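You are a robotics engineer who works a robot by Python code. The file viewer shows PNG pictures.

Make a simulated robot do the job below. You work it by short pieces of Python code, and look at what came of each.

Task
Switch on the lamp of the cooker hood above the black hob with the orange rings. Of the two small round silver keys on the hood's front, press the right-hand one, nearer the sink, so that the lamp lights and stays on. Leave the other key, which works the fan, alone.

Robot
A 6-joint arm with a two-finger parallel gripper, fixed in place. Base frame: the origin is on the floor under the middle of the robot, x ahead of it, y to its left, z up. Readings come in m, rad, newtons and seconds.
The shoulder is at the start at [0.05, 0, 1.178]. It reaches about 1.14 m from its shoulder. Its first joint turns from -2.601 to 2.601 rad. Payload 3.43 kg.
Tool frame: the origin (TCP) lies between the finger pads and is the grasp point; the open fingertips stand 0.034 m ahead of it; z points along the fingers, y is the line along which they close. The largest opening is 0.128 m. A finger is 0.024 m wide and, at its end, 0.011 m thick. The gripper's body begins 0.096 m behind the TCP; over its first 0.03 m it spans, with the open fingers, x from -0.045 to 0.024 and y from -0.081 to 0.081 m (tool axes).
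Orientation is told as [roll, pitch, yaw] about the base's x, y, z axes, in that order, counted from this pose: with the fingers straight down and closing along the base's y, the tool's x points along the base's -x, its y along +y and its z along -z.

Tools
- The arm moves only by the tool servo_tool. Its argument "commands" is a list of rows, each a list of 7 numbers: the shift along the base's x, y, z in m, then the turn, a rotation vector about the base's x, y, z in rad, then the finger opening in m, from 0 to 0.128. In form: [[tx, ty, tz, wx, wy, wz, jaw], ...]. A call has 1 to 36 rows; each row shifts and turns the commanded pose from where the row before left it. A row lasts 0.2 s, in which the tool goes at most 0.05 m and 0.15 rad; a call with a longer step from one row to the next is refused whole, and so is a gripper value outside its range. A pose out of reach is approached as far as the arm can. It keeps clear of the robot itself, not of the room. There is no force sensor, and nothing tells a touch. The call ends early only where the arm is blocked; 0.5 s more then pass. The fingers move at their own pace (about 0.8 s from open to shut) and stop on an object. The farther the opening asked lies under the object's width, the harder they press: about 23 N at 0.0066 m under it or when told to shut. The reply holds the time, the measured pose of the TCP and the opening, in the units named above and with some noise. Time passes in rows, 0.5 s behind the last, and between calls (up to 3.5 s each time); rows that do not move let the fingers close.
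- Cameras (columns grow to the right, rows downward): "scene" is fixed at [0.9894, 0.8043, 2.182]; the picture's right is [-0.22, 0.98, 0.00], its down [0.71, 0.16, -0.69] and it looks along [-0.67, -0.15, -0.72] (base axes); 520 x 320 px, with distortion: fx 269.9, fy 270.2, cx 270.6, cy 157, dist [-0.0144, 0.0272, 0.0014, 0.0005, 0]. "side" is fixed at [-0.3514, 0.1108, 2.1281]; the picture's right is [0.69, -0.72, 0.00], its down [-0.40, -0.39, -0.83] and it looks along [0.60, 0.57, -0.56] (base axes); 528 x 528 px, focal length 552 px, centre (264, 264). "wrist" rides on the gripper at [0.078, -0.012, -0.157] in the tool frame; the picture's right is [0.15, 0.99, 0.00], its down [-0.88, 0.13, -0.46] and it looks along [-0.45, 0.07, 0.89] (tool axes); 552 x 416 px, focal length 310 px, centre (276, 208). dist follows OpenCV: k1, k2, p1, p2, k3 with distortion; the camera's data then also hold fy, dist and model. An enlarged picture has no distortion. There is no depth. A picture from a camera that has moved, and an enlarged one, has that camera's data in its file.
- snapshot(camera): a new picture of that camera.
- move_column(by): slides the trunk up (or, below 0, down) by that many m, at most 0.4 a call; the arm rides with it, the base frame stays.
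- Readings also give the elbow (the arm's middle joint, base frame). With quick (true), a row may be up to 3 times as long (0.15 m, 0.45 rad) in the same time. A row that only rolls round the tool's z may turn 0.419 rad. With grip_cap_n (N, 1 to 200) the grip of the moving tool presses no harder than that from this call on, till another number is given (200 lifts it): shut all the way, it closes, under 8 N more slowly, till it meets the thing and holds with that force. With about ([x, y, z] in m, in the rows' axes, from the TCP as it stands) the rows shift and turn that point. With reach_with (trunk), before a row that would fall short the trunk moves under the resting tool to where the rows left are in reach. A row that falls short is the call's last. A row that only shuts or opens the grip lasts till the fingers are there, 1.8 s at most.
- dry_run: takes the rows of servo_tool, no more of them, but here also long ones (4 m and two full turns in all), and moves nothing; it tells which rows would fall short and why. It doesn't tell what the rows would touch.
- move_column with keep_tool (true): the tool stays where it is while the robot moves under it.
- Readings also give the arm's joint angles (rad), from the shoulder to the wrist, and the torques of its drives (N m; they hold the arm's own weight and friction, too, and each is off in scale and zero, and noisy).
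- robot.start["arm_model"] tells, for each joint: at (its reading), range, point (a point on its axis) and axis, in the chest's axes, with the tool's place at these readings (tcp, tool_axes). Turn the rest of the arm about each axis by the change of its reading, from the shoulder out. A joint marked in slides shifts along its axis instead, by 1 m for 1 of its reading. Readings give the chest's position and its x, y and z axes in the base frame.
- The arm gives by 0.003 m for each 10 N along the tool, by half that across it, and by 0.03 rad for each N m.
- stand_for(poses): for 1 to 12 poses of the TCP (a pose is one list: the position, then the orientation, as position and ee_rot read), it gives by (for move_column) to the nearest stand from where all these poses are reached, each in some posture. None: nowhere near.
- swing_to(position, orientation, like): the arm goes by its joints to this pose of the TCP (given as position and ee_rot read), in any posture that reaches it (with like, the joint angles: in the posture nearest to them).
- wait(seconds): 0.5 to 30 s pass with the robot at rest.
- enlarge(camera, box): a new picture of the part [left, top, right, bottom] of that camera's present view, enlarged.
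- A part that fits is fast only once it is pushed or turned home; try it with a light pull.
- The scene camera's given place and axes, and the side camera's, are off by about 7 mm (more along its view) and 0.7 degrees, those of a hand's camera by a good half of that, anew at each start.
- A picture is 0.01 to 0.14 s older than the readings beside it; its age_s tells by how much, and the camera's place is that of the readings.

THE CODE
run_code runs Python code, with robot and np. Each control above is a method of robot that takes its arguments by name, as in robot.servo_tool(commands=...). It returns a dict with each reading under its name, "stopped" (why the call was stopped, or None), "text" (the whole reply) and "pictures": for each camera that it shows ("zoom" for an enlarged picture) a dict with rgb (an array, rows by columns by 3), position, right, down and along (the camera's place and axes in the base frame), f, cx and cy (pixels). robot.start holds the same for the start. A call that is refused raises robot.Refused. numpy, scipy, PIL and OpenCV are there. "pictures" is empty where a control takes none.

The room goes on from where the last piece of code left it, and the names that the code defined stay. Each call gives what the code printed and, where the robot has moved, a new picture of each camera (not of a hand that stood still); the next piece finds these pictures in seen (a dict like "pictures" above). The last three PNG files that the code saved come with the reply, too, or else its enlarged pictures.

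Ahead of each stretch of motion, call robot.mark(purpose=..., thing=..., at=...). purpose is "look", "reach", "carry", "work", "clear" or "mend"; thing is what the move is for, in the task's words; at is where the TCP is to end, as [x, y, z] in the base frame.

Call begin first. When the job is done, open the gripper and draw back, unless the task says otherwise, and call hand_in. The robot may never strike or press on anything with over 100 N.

Request:
begin()

```text
The code runs in /workdir/runs/start0.
t: 0.0
position: [0.7144, 0.4014, 1.1139]
ee_rot: [-0.001, 0.001, 0.0]
gripper_width: 0.128
joint angles: [-0.545, 1.801, 0.0, 0.278, 0.0, -1.801, 0.545]
joint torques: [-0.45, 18.68, 0.57, 6.8, -0.19, -0.19, -0.06]
elbow: [0.6303, 0.349, 1.3357]
trunk travel left (down, up): [-0.653, 0.057]
chest position: [-0.0015, -0.0002, 1.177]
chest axes: [[1.0, 0.0, 0.0001], [0.0, 1.0, 0.0], [-0.0001, 0.0, 1.0]]
at 0 s; pictures: scene, wrist, side
```

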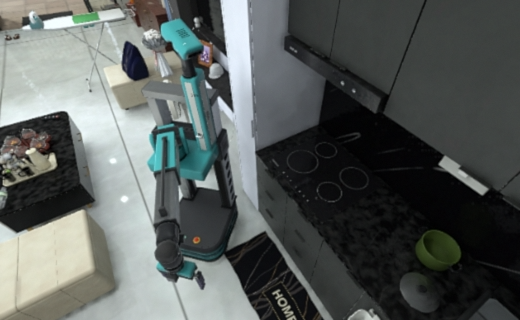

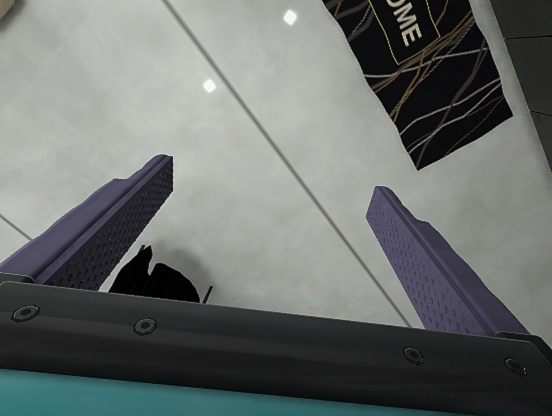

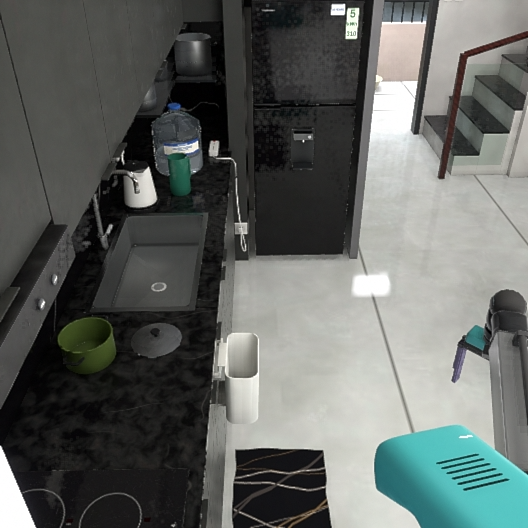

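```python
from PIL import Image
print(robot.start.keys())
print(robot.start['arm_model'])
for c,p in robot.start['pictures'].items():
    print(c,{k:v for k,v in p.items() if k!='rgb'})
z1=robot.enlarge(camera='scene',box=[275,20,405,130])
z2=robot.enlarge(camera='side',box=[0,210,110,350])
z3=robot.enlarge(camera='scene',box=[325,65,375,110])
for z in (z1,z2,z3):
    print(z['text']); print({k:v for k,v in z['pictures']['zoom'].items() if k!='rgb'}, z['pictures']['zoom']['rgb'].shape)
```

```text
dict_keys(['stopped', 'text', 't', 'position', 'ee_rot', 'gripper_width', 'joint angles', 'joint torques', 'elbow', 'trunk travel left (down, up)', 'chest position', 'chest axes', 'pictures', 'arm_model'])
{'at': [-0.54402, 1.80188, 0.0, 0.27733, 0.0, -1.80188, 0.54402], 'range': [[-2.56563, 2.56563], [0.66323, 2.40855], [0.0, 0.0], [0.0, 0.38397], [-2.86234, 2.86234], [-2.00713, 2.00713], [-3.00197, 3.00197]], 'point': [[0.0501, 0.0, -0.1298], [0.0501, -0.0001, 0.0002], [0.3833, 0.2015, 0.0917], [0.6309, 0.3512, 0.1598], [0.6309, 0.3512, 0.1598], [0.7142, 0.4016, 0.1827], [0.7142, 0.4016, 0.1177]], 'axis': [[-0.0001, 0.0, -1.0], [0.5175, -0.8557, -0.0001], [0.0, 0.0, 0.0], [0.8329, 0.5038, 0.2289], [0.8329, 0.5038, 0.2289], [0.5175, -0.8557, 0.0], [-0.0001, 0.0, -1.0]], 'slides': [False, False, False, True, False, False, False], 'tcp': [0.7142, 0.4016, -0.0633], 'tool_axes': [[-1.0, 0.0, 0.0001], [0.0, 1.0, 0.0], [-0.0001, 0.0, -1.0]]}
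scene {'position': array([0.9894, 0.8043, 2.182 ]), 'right': array([-0.2178,  0.976 ,  0.    ]), 'down': array([ 0.7075,  0.1579, -0.6888]), 'along': array([-0.6723, -0.15  , -0.7249]), 'f': 269.9, 'cx': 270.6, 'cy': 157.0, 'fy': 270.2, 'dist': array([-0.0144,  0.0272,  0.0014,  0.0005,  0.    ]), 'model': 'radial', 'age_s': 0.081}
wrist {'position': array([0.6374, 0.3888, 1.2716]), 'right': array([-1.452e-01,  9.894e-01, -4.000e-04]), 'down': array([0.8808, 0.1295, 0.4555]), 'along': array([ 0.4507,  0.0658, -0.8902]), 'f': 309.6, 'cx': 276.0, 'cy': 208.0, 'age_s': 0.036}
side {'position': array([-0.3514,  0.1108,  2.1281]), 'right': array([ 0.6924, -0.7215,  0.    ]), 'down': array([-0.4032, -0.387 , -0.8293]), 'along': array([ 0.5983,  0.5742, -0.5588]), 'f': 551.8, 'cx': 264.0, 'cy': 264.0, 'age_s': 0.062}
2.91 times; it has an f, cx and cy of its own
{'position': array([0.9894, 0.8043, 2.182 ]), 'right': array([-0.2178,  0.976 ,  0.    ]), 'down': array([ 0.7075,  0.1579, -0.6888]), 'along': array([-0.6723, -0.15  , -0.7249]), 'f': 784.5, 'cx': 57.9, 'cy': 399.4, 'age_s': 0.081} (321, 520, 3)
3.77 times; it has an f, cx and cy of its own
{'position': array([-0.3514,  0.1108,  2.1281]), 'right': array([ 0.6924, -0.7215,  0.    ]), 'down': array([-0.4032, -0.387 , -0.8293]), 'along': array([ 0.5983,  0.5742, -0.5588]), 'f': 2081.2, 'cx': 995.7, 'cy': 203.7, 'age_s': 0.062} (528, 528, 3)
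7.10 times; it has an f, cx and cy of its own
{'position': array([0.9894, 0.8043, 2.182 ]), 'right': array([-0.2178,  0.976 ,  0.    ]), 'down': array([ 0.7075,  0.1579, -0.6888]), 'along': array([-0.6723, -0.15  , -0.7249]), 'f': 1916.6, 'cx': -305.0, 'cy': 654.8, 'age_s': 0.081} (321, 520, 3)
at 0 s; pictures: 002_zoom.png, 003_zoom.png, 004_zoom.png
```

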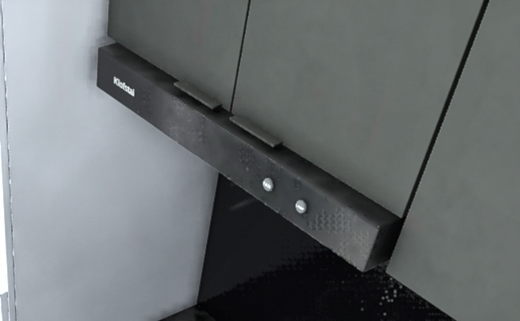

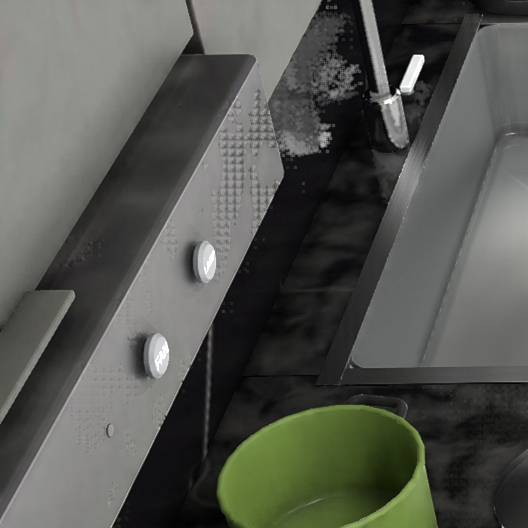

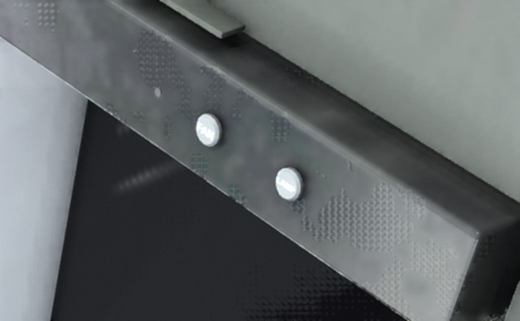

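```python
def ray(p,u,v):
    d=p['along']+p['right']*(u-p['cx'])/p['f']+p['down']*(v-p['cy'])/p.get('fy',p['f'])
    return np.array(p['position']),d/np.linalg.norm(d)
def tri(*rs):
    A=np.zeros((3,3));b=np.zeros(3)
    for o,d in rs:
        M=np.eye(3)-np.outer(d,d);A+=M;b+=M@o
    x=np.linalg.solve(A,b)
    return x,[np.linalg.norm(np.cross(x-o,d)) for o,d in rs]
def proj(p,X):
    d=np.array(X)-p['position'];z=d@p['along']
    return np.array([p['cx']+p['f']*(d@p['right'])/z,p['cy']+p.get('fy',p['f'])*(d@p['down'])/z])
Z1,Z2,Z3=[z['pictures']['zoom'] for z in (z1,z2,z3)]
print('lamp',tri(ray(Z3,288,184),ray(Z2,207,262)))
print('fan',tri(ray(Z3,207,130),ray(Z2,158,356)))
print('dot',tri(ray(Z3,157,92),ray(Z2,111,431)))
print('top corner',tri(ray(Z3,478,236),ray(Z2,254,56)))
print('bot corner',tri(ray(Z1,364,271),ray(Z2,284,175)))
print('handle corner',tri(ray(Z3,222,36),ray(Z2,74,292)))
z4=robot.enlarge(camera='side',box=[20,260,80,320])
z5=robot.enlarge(camera='scene',box=[240,100,420,240])
z6=robot.enlarge(camera='scene',box=[110,10,290,300])
```

```text
lamp (array([-0.03384736,  0.93062111,  1.55878461]), [np.float64(0.0008103077559122675), np.float64(0.0008103077559119959)])
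fan (array([-0.08444087,  0.88209256,  1.55795541]), [np.float64(0.001032983973500259), np.float64(0.0010329839735005145)])
dot (array([-0.12305839,  0.84987967,  1.55737243]), [np.float64(0.0013222578536046757), np.float64(0.0013222578536043988)])
top corner (array([0.05322421, 1.02371307, 1.59570807]), [np.float64(0.000869498215962444), np.float64(0.0008694982159624828)])
bot corner (array([0.05339783, 1.02346896, 1.52469804]), [np.float64(0.0010774331502025304), np.float64(0.0010774331502020657)])
handle corner (array([-0.11033942,  0.8813571 ,  1.60656882]), [np.float64(0.00015555549470388561), np.float64(0.00015555549470358236)])
at 0 s; pictures: 005_zoom.png, 006_zoom.png, 007_zoom.png
```

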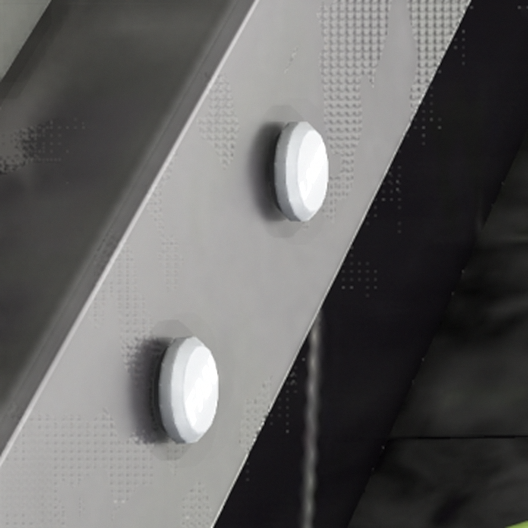

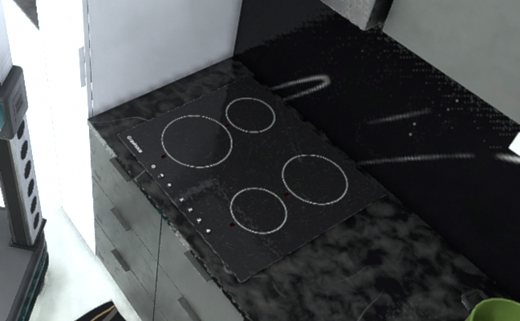

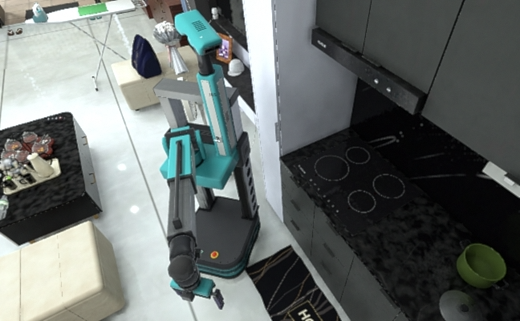

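```python
from scipy.spatial.transform import Rotation as Rot, Slerp
from scipy.optimize import least_squares
am=robot.start['arm_model']; chest=np.array(robot.start['chest position'])
R0=np.diag([-1.,1,-1])
def R_of(e): return Rot.from_euler('xyz',e).as_matrix()@R0
def e_of(R): return Rot.from_matrix(R@R0.T).as_euler('xyz')
def fk(q):
    p=np.array(am['tcp']);R=np.array(am['tool_axes']).T
    for i in reversed(range(7)):
        ax=np.array(am['axis'][i]);d=q[i]-am['at'][i]
        if np.linalg.norm(ax)<.5: continue
        if am['slides'][i]: p=p+ax*d
        else:
            Q=Rot.from_rotvec(ax*d).as_matrix();o=np.array(am['point'][i]);p=o+Q@(p-o);R=Q@R
    return p+chest,R
def ik(p,R,q0):
    def f(q):
        a,B=fk(q);return np.r_[a-p,0.3*Rot.from_matrix(B@R.T).as_rotvec(),q[2]]
    s=least_squares(f,q0);return s.x,s.cost
K=tri(ray(Z3,288,184),ray(Z2,207,262))[0];F=tri(ray(Z3,207,130),ray(Z2,158,356))[0]
# hood's front direction from its long top edge
c=tri(ray(Z3,478,236),ray(Z2,254,56))[0]
def onz(r,z): o,d=r; return o+d*(z-o[2])/d[2]
print('far end',onz(ray(Z1,98,48),c[2]),'side edge',onz(ray(Z2,2,505),c[2]))
for e in (onz(ray(Z1,98,48),c[2]),onz(ray(Z2,2,505),c[2])):
    print(np.degrees(np.arctan2(*(c-e)[[1,0]])))
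print(np.degrees(np.arctan2(*(K-F)[[1,0]])))
th=np.radians(43.8);a=np.array([np.cos(th),np.sin(th),0]);n=np.array([-a[1],a[0],0]);Zv=np.array([0,0,1.])
print('key proud',(c-K)@n)
p0=np.array(robot.start['position']);Rs=R_of(robot.start['ee_rot'])
pre=K-n*(0.034+0.08)
for roll in (0,30,45,60,90,135):
    x=-Zv*np.cos(np.radians(roll))-a*np.sin(np.radians(roll))
    R1=np.c_[x,np.cross(n,x),n]
    sl=Slerp([0,1],Rot.from_matrix([Rs,R1]));q=np.array(am['at']);qs=[]
    for s in np.linspace(0,1,21):
        q,cst=ik(p0+(pre-p0)*s,sl(s).as_matrix(),q);qs.append(q)
    qs=np.array(qs)
    print(roll,'turn',round(Rot.from_matrix(R1@Rs.T).magnitude(),2),'end',qs[-1].round(2),'min',qs.min(0).round(2),'max',qs.max(0).round(2))
```

```text
far end [-0.41919629  0.56373872  1.59570807] side edge [-0.18723322  0.78733956  1.59570807]
44.235228159278385
44.50928968419206
43.80656009081617
key proud 0.006924082780386892
0 turn 2.58 end [-1.33  2.08  0.    0.27  1.27 -1.08 -0.99] min [-1.33  1.8  -0.    0.11 -0.   -1.8  -0.99] max [-0.54  2.1   0.    0.28  1.27 -1.07  0.54]
30 turn 2.24 end [-1.33  2.08  0.    0.27  1.27 -1.08 -0.47] min [-1.33  1.8  -0.    0.14 -0.   -1.8  -0.47] max [-0.54  2.1   0.    0.28  1.27 -1.08  0.54]
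45 turn 2.08 end [-1.33  2.08 -0.    0.27  1.27 -1.08 -0.21] min [-1.33  1.8  -0.    0.16 -0.   -1.8  -0.21] max [-0.54  2.1   0.    0.28  1.27 -1.08  0.54]
60 turn 1.94 end [-1.33  2.08  0.    0.27  1.27 -1.08  0.05] min [-1.33  1.8  -0.    0.17 -0.   -1.8   0.05] max [-0.54  2.1   0.    0.28  1.27 -1.08  0.54]
90 turn 1.71 end [-1.33  2.08  0.    0.27  1.27 -1.08  0.58] min [-1.33  1.8  -0.    0.19 -0.   -1.84  0.54] max [-0.54  2.09  0.    0.28  1.27 -1.08  0.8 ]
135 turn 1.57 end [-1.33  2.08 -0.    0.27  1.27 -1.08  1.36] min [-1.33  1.8  -0.    0.23 -0.   -1.95  0.54] max [-0.54  2.08  0.    0.28  1.27 -1.08  1.39]
at 0 s; pictures: none, as the robot has not moved
```

```python
th=np.radians(44.2);a=np.array([np.cos(th),np.sin(th),0]);n=np.array([-a[1],a[0],0])
R1=np.c_[-a,np.cross(n,-a),n]
pre=K-n*(0.034+0.06)
ctrl=pre-n*0.25
N=27
sl=Slerp([0,1],Rot.from_matrix([Rs,R1]))
# smooth speed profile along the arc's length
u=np.linspace(0,1,1001);B=((1-u)**2)[:,None]*p0+(2*u*(1-u))[:,None]*ctrl+(u**2)[:,None]*pre
L=np.r_[0,np.cumsum(np.linalg.norm(np.diff(B,axis=0),axis=1))]
t=(np.arange(N)+.5)/N;v=np.minimum(1,np.minimum(np.sin(np.minimum(t/.18,1)*np.pi/2),np.sin(np.minimum((1-t)/.25,1)*np.pi/2)));s=np.r_[0,np.cumsum(v)]/v.sum()
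P=np.array([[np.interp(si*L[-1],L,B[:,k]) for k in range(3)] for si in s])
Q=sl(np.clip(s,0,1))
rows=[]
for i in range(N):
    jaw=float(max(0,0.128*(1-(i+1)/14)))
    rows.append([*map(float,P[i+1]-P[i]),*map(float,(Q[i+1]*Q[i].inv()).as_rotvec()),jaw])
rr=np.array(rows);print(np.linalg.norm(rr[:,:3],axis=1).max(),np.linalg.norm(rr[:,3:6],axis=1).max())
d=robot.dry_run(commands=rows);print(d['text'])
```

```text
0.041667984493438684 0.07512852507361005
would fall short: row 2, 3, 4, 5, 6, 7, 8, 9, 10, 11, 12, 13, 14, 15, 16, 17, 18, 19, 20, 21, 22, 23, 24, 25, 26, 27 (row 2: the arm would meet the robot's body; short by 0.017 m and 0.035 rad; another posture of the arm reaches the last pose; with reach_with the robot looks for a place from which the rows are in reach)
at 0 s; pictures: scene, wrist, side
```

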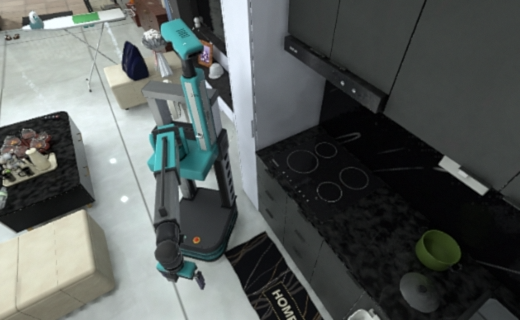

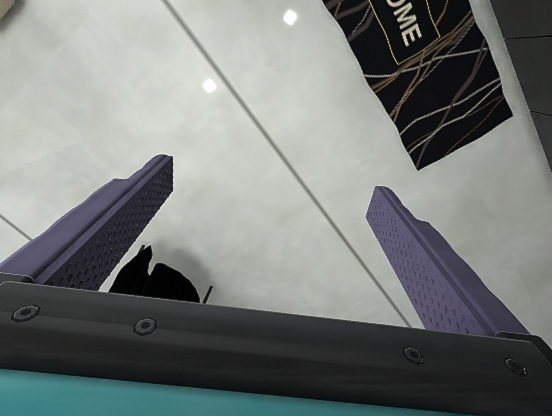

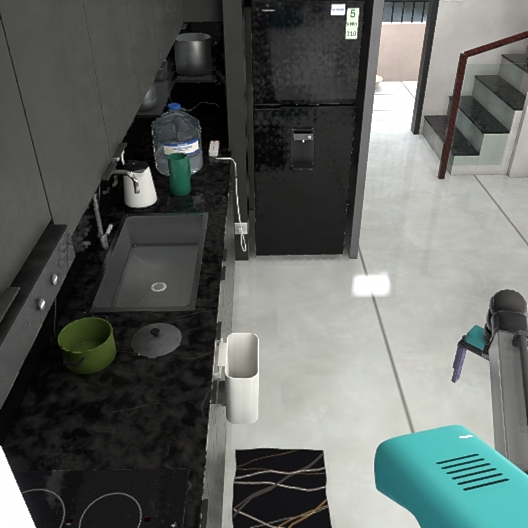

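```python
q=np.array(am['at'])
for i in range(0,N+1,1):
    q,cst=ik(P[i],Q[i].as_matrix(),q)
    if i<5 or i%4==0: print(i,q.round(3))
qe=q.copy();print(qe)
def rows_from(P,Q,jaws):
    return [[*map(float,P[i+1]-P[i]),*map(float,(Q[i+1]*Q[i].inv()).as_rotvec()),float(jaws[i])] for i in range(len(P)-1)]
q0=np.array(am['at'])
PQ=[fk(q0+(qe-q0)*si) for si in s]
P2=np.array([x[0] for x in PQ]);Q2=Rot.from_matrix([x[1] for x in PQ])
jaws=[max(0,0.128*(1-(i+1)/14)) for i in range(N)]
rows2=rows_from(P2,Q2,jaws);rr=np.array(rows2);print(np.linalg.norm(rr[:,:3],axis=1).max(),np.linalg.norm(rr[:,3:6],axis=1).max())
print(np.c_[P2,(P2-K)@n,(P2-K)@a].round(3))
print(robot.dry_run(commands=rows2)['text'])
print(robot.stand_for(poses=[[*map(float,pre),*map(float,e_of(R1))],[*map(float,K-n*0.024),*map(float,e_of(R1))]])['text'])
```

```text
0 [-0.543  1.802 -0.     0.279 -0.    -1.803  0.543]
1 [-0.545  1.807 -0.     0.277  0.011 -1.807  0.544]
2 [-0.553  1.824 -0.     0.271  0.044 -1.818  0.547]
3 [-0.564  1.85   0.     0.263  0.097 -1.835  0.554]
4 [-0.579  1.881 -0.     0.253  0.162 -1.853  0.567]
8 [-0.661  2.007 -0.     0.222  0.454 -1.886  0.662]
12 [-0.776  2.103  0.     0.206  0.717 -1.817  0.778]
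16 [-0.932  2.158 -0.     0.205  0.915 -1.64   0.846]
20 [-1.125  2.159  0.     0.224  1.057 -1.384  0.814]
24 [-1.303  2.098 -0.     0.265  1.207 -1.134  0.654]
[-1.34971855e+00  2.06738759e+00 -6.37724056e-21  2.81039755e-01
  1.26938646e+00 -1.06958941e+00  5.74292424e-01]
0.045547750599995177 0.08213453754791061
[[ 0.713  0.401  1.114 -0.9    0.166]
 [ 0.71   0.408  1.115 -0.894  0.169]
 [ 0.704  0.426  1.12  -0.876  0.177]
 [ 0.692  0.454  1.127 -0.848  0.188]
 [ 0.676  0.489  1.137 -0.812  0.201]
 [ 0.657  0.526  1.149 -0.772  0.213]
 [ 0.635  0.562  1.163 -0.73   0.223]
 [ 0.611  0.597  1.177 -0.689  0.23 ]
 [ 0.585  0.631  1.193 -0.647  0.234]
 [ 0.557  0.662  1.21  -0.605  0.237]
 [ 0.528  0.692  1.228 -0.563  0.236]
 [ 0.497  0.72   1.246 -0.521  0.234]
 [ 0.465  0.745  1.266 -0.481  0.229]
 [ 0.432  0.769  1.287 -0.441  0.221]
 [ 0.398  0.79   1.308 -0.402  0.211]
 [ 0.363  0.808  1.33  -0.364  0.199]
 [ 0.327  0.824  1.353 -0.328  0.185]
 [ 0.292  0.838  1.376 -0.293  0.169]
 [ 0.256  0.849  1.399 -0.261  0.151]
 [ 0.22   0.857  1.423 -0.229  0.131]
 [ 0.185  0.864  1.447 -0.2    0.11 ]
 [ 0.15   0.867  1.472 -0.173  0.088]
 [ 0.117  0.869  1.495 -0.149  0.065]
 [ 0.088  0.869  1.517 -0.129  0.044]
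 [ 0.064  0.867  1.534 -0.114  0.026]
 [ 0.046  0.865  1.548 -0.103  0.012]
 [ 0.035  0.864  1.556 -0.096  0.003]
 [ 0.032  0.863  1.559 -0.094  0.   ]]
every row is in reach
by: 0.0
at 0 s; pictures: scene, wrist, side
```

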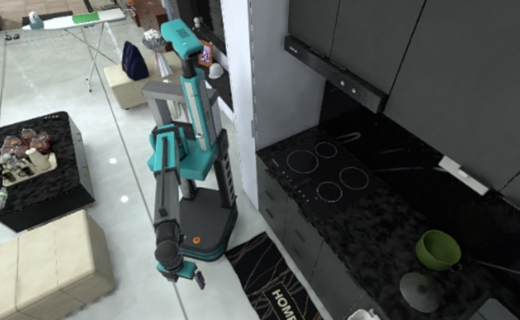

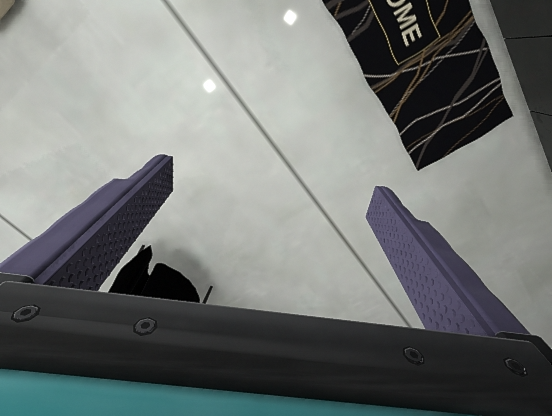

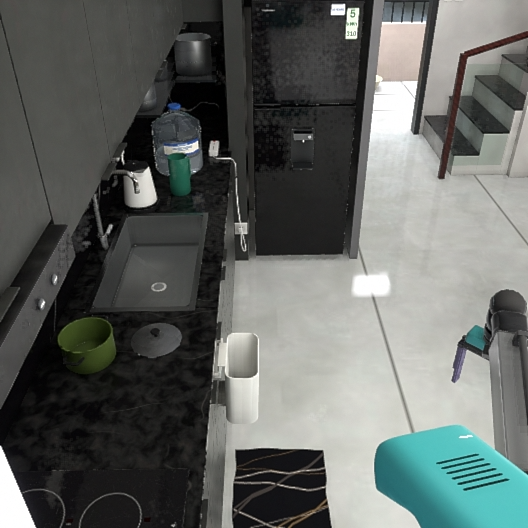

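```python
before={c:seen[c]['rgb'].copy() for c in seen}
robot.mark(purpose='reach',thing='right-hand silver key (lamp) on the cooker hood',at=[float(x) for x in pre])
r=robot.servo_tool(commands=rows2);print(r['text'])
print(pre,e_of(R1))
```

```text
t: 5.9
position: [0.0345, 0.8645, 1.559]
ee_rot: [1.573, 0.002, 0.777]
gripper_width: 0.0
joint angles: [-1.347, 2.066, 0.0, 0.283, 1.274, -1.073, 0.571]
joint torques: [-0.04, 17.47, 0.5, 12.64, 0.84, 0.46, -0.12]
elbow: [0.1869, 0.604, 1.512]
joints allow a turn about the tool's z of: [2.443, -3.491]
trunk travel left (down, up): [-0.653, 0.057]
chest position: [-0.0015, -0.0001, 1.177]
chest axes: [[1.0, 0.0, 0.0001], [0.0, 1.0, -0.0002], [-0.0001, 0.0002, 1.0]]
[0.03168616 0.86323152 1.55878461] [1.57079633 0.         0.77143553]
at 6 s; pictures: scene, wrist, side
```

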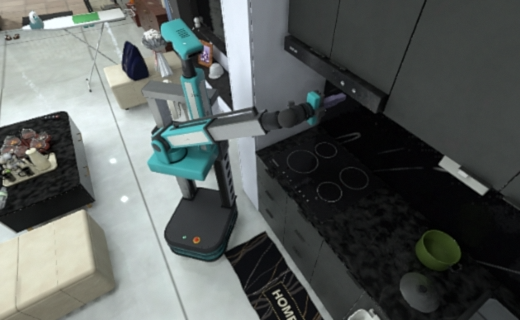

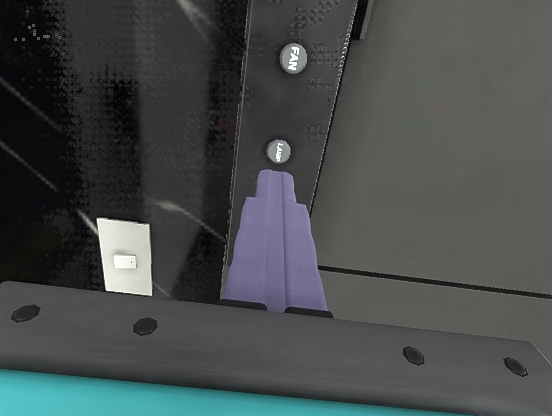

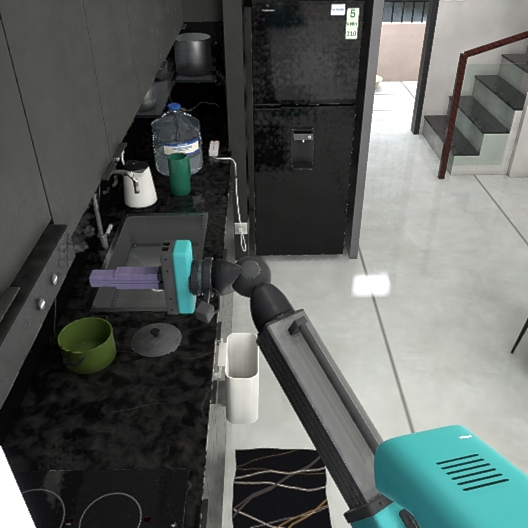

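```python
w1=robot.enlarge(camera='wrist',box=[200,30,360,210])['pictures']['zoom']
s1=robot.enlarge(camera='side',box=[25,240,125,320])['pictures']['zoom']
c1=robot.enlarge(camera='scene',box=[315,70,375,115])['pictures']['zoom']
pn=np.array(r['position']);Rn=R_of(r['ee_rot'])
tip=pn+Rn[:,2]*0.034
for nm,p in (('w',w1),('s',s1),('c',c1)):
    print(nm,p['f'],'K',proj(p,K).round(1),'F',proj(p,F).round(1),'tip',proj(p,tip).round(1),'tip+x',proj(p,tip+Rn[:,0]*0.012).round(1))
```

```text
w 715.5 K [264.7 283.6] F [293.9  71.3] tip [264.1 354.7] tip+x [270.4 315.5]
s 2913.6 K [155.7 259.3] F [ 86.4 390.4] tip [339.7 253.3] tip+x [330.7 274.1]
c 1916.6 K [322.5 149.1] F [241.2  95.3] tip [247. 182.] tip+x [232.7 171.9]
at 6 s; pictures: 015_zoom.png, 016_zoom.png, 017_zoom.png
```

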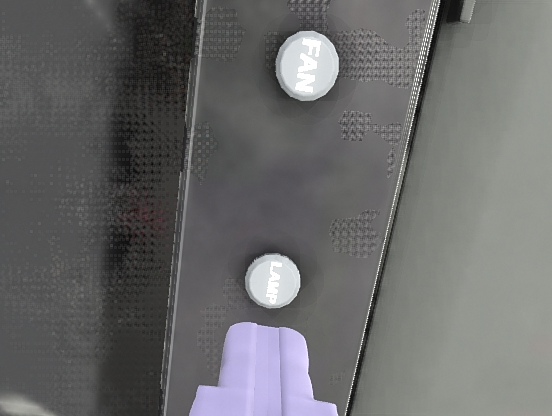

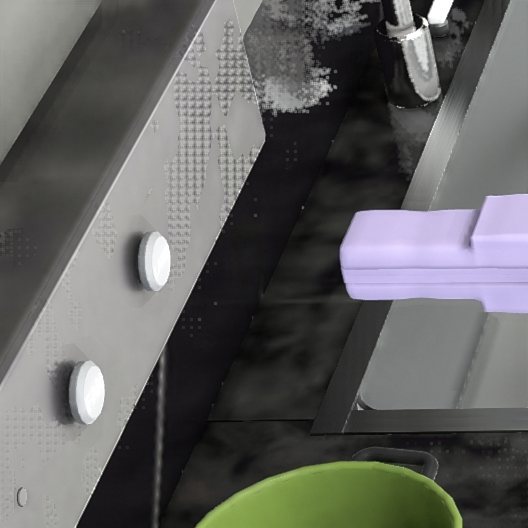

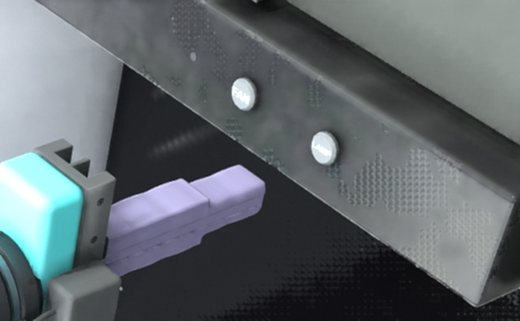

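```python
def loc(x): d=x-tip; return np.array([d@a,d@n,d[2]]).round(4)
t1=tri(ray(s1,342,250),ray(c1,243,165));t2=tri(ray(s1,357,211),ray(c1,265,183))
print('tip corners',loc(t1[0]),loc(t2[0]),t1[1],t2[1])
Kk=tri(ray(s1,158,262),ray(c1,323,148));print('K fixed cams',loc(Kk[0]),Kk[1])
for nm,rs in (('w+s',(ray(w1,272.5,281),ray(s1,158,262))),('w+c',(ray(w1,272.5,281),ray(c1,323,148))),('all',(ray(w1,272.5,281),ray(s1,158,262),ray(c1,323,148)))):
    x=tri(*rs);print(nm,loc(x[0]),np.round(x[1],4))
# wrist alone, with 0.07 spacing along a
o,d1=ray(w1,272.5,281);_,d2=ray(w1,308,65.5)
for D in (0.05,0.055,0.06,0.065):
    x1=o+d1*((tip+n*D-o)@n)/(d1@n);x2=o+d2*((tip+n*D-o)@n)/(d2@n);print(D,loc(x1),loc(x2),np.linalg.norm(x1-x2).round(4))
o,d=ray(w1,268,325);print('tip edge in wrist',loc(o+d*((tip-o)@n)/(d@n)))
```

```text
tip corners [-0.0057 -0.0018  0.0071] [ 0.0147 -0.0028  0.0079] [np.float64(0.0020567683639324042), np.float64(0.0020567683639322615)] [np.float64(0.0008910476264770397), np.float64(0.0008910476264765334)]
K fixed cams [-0.003   0.0609 -0.0004] [np.float64(0.000858749465181468), np.float64(0.000858749465181461)]
w+s [-0.0053  0.0589  0.0016] [0.0009 0.0009]
w+c [-0.0032  0.0613  0.0015] [0.0012 0.0012]
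all [-0.0036  0.0606  0.0009] [0.0016 0.0014 0.0013]
0.05 [-0.0073  0.05    0.0018] [-0.0752  0.05    0.0024] 0.068
0.055 [-0.0058  0.055   0.0021] [-0.0752  0.055   0.0027] 0.0694
0.06 [-0.0044  0.06    0.0023] [-0.0751  0.06    0.003 ] 0.0708
0.065 [-0.0029  0.065   0.0026] [-0.0751  0.065   0.0033] 0.0722
tip edge in wrist [-0.0091 -0.     -0.0002]
at 6 s; pictures: none, as the robot has not moved
```

```python
pre_pics={c:seen[c]['rgb'].copy() for c in seen}
side=-0.006*a+0.002*Zv
steps=[0.010,0.017,0.015,0.010,0.006,0.004,0.003,0.001];fr=[.25,.4,.3,.05,0,0,0,0]
rows3=[[*map(float,n*d+side*f),0,0,0,0.0] for d,f in zip(steps,fr)]
goal=pn+n*sum(steps)+side
robot.mark(purpose='work',thing='right-hand silver key (lamp) on the cooker hood',at=[float(x) for x in goal])
r2=robot.servo_tool(commands=rows3);print(r2['text']);print(goal,(np.array(r2['position'])-goal)@n)
robot.enlarge(camera='side',box=[25,240,125,320]);robot.enlarge(camera='scene',box=[315,70,375,115]);
```

```text
t: 7.7
position: [-0.0144, 0.9056, 1.5618]
ee_rot: [1.571, 0.0, 0.777]
gripper_width: 0.0
joint angles: [-1.424, 2.051, 0.0, 0.312, 1.232, -1.005, 0.578]
joint torques: [-4.88, 19.46, 0.22, 16.51, 1.07, 0.73, 0.01]
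elbow: [0.1454, 0.642, 1.5151]
joints allow a turn about the tool's z of: [2.443, -3.491]
trunk travel left (down, up): [-0.653, 0.057]
chest position: [-0.001, -0.0006, 1.1769]
chest axes: [[1.0, 0.0, -0.0004], [0.0, 1.0, 0.0003], [0.0004, -0.0003, 1.0]]
[-0.01581436  0.90763311  1.561     ] -0.0024436004959770084
at 8 s; pictures: scene, wrist, side, 019_zoom.png, 020_zoom.png
```

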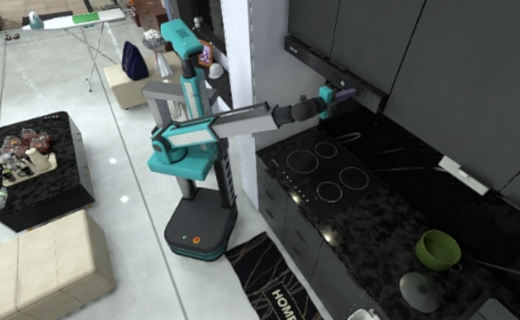

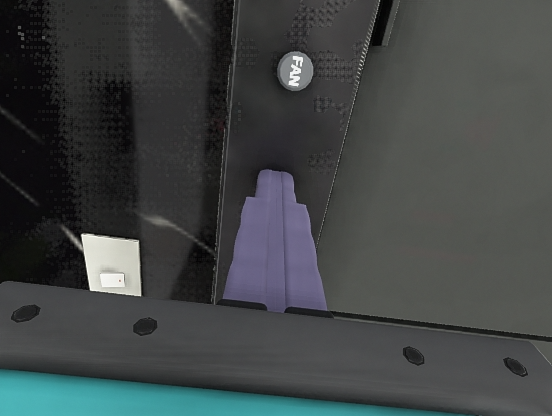

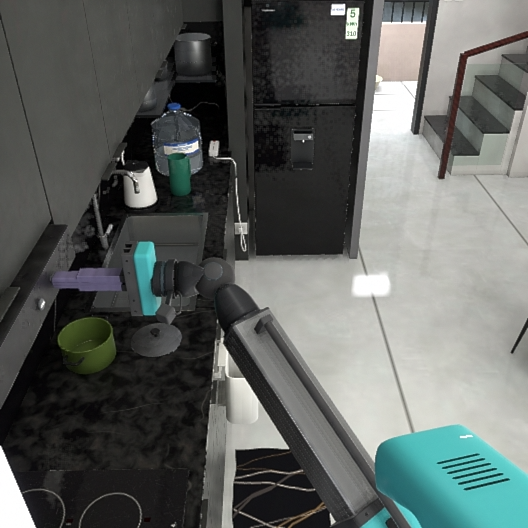

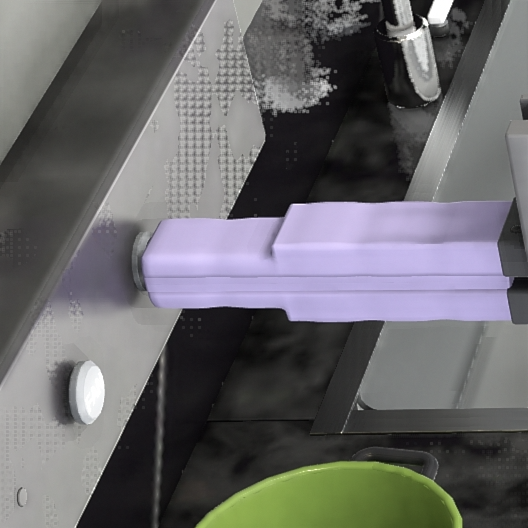

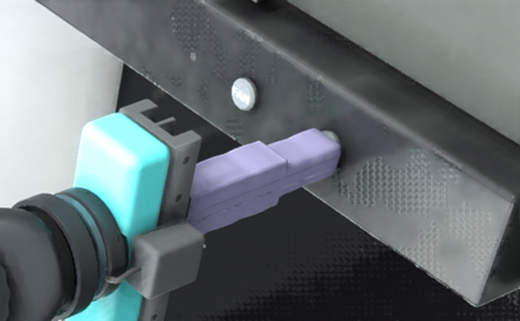

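```python
steps=[0.008,0.02,0.032,0.036,0.032,0.022,0.01];jw=[0,0,0.03,0.07,0.11,0.128,0.128]
rows4=[[*map(float,-n*d),0,0,0,j] for d,j in zip(steps,jw)]
end=goal-n*sum(steps)
dr=robot.dry_run(commands=rows4);print(dr['text'])
if 'every row is in reach' in dr['text']:
    robot.mark(purpose='clear',thing='right-hand silver key (lamp) on the cooker hood',at=[float(x) for x in end])
    r3=robot.servo_tool(commands=rows4);print(r3['text'])
    robot.enlarge(camera='side',box=[25,240,125,320]);robot.enlarge(camera='scene',box=[240,100,420,240]);robot.enlarge(camera='scene',box=[275,20,405,130]);
```

```text
every row is in reach
t: 9.5
position: [0.0943, 0.7929, 1.562]
ee_rot: [1.571, -0.002, 0.769]
gripper_width: 0.1279
joint angles: [-1.234, 2.103, 0.0, 0.237, 1.323, -1.175, 0.581]
joint torques: [-0.73, 15.26, 0.6, 14.21, 0.82, 0.41, -0.09]
elbow: [0.2393, 0.534, 1.5129]
joints allow a turn about the tool's z of: [2.443, -3.491]
trunk travel left (down, up): [-0.653, 0.057]
chest position: [-0.0016, -0.0003, 1.177]
chest axes: [[1.0, 0.0, 0.0002], [0.0, 1.0, 0.0], [-0.0002, 0.0, 1.0]]
at 10 s; pictures: scene, wrist, side, 024_zoom.png, 025_zoom.png, 026_zoom.png
```

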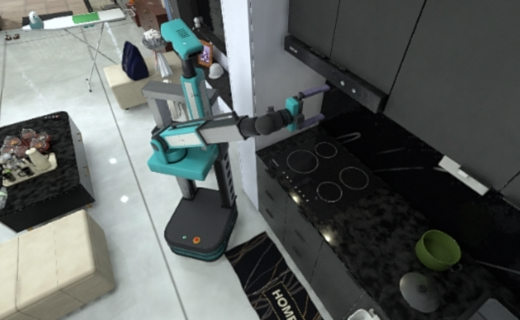

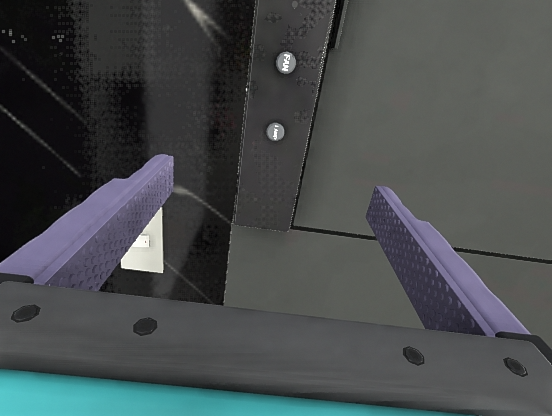

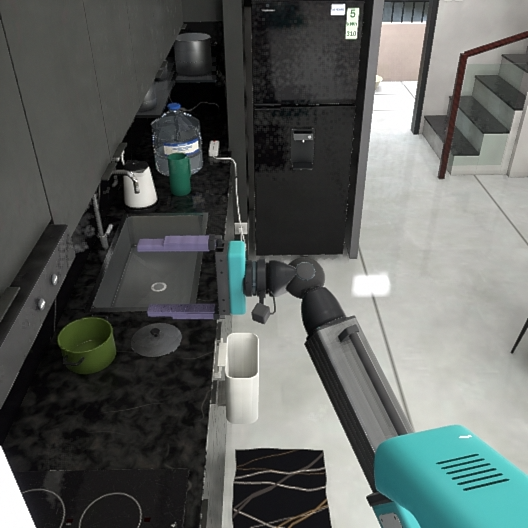

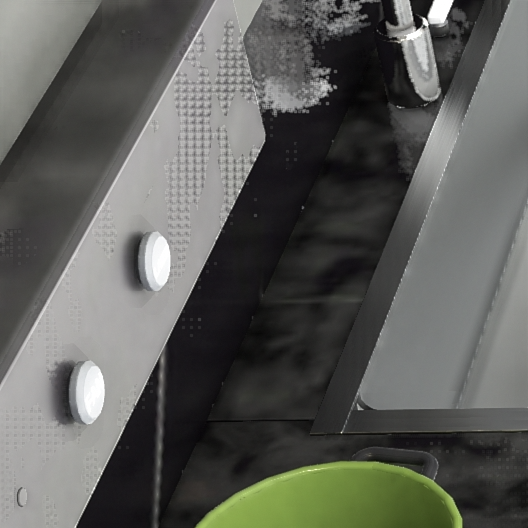

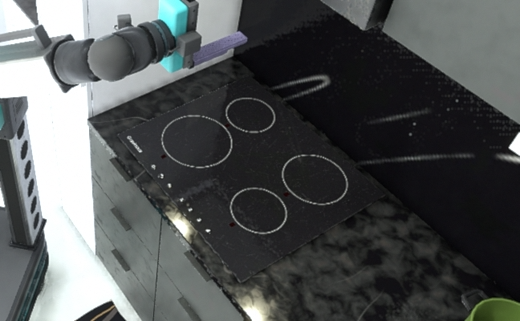

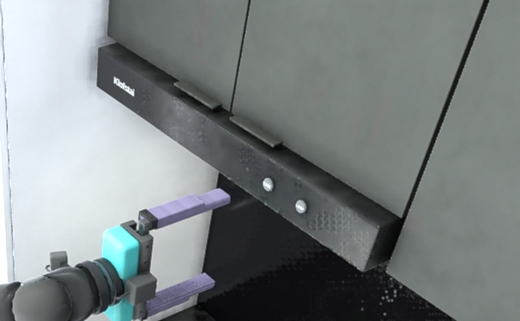

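```python
sn=robot.snapshot(camera='scene');print(sn['text'])
now=sn['pictures']['scene']['rgb'];was=pre_pics['scene']
for nm,(x0,y0,x1,y1) in {'spot1':(298,195,306,203),'spot2':(324,232,334,242),'wall':(262,70,290,95),'floor (control)':(110,130,140,150)}.items():
    print(nm,was[y0:y1,x0:x1].mean().round(1),now[y0:y1,x0:x1].mean().round(1))
Image.fromarray(np.hstack([was[20:280,230:430],now[20:280,230:430]]).astype('uint8')).resize((1000,650)).save('cmp.png')
```

```text
taken
spot1 20.7 49.3
spot2 21.8 129.5
wall 107.9 122.5
floor (control) 216.0 215.9
at 10 s; pictures: cmp.png
```

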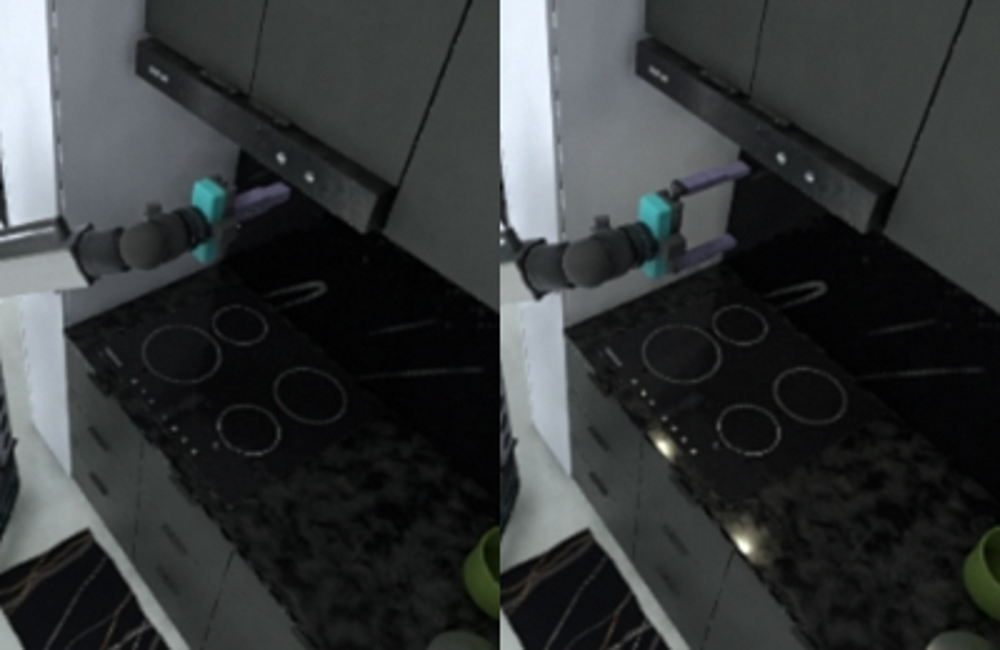

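Request:
hand_in()

```text
Handed in.
```

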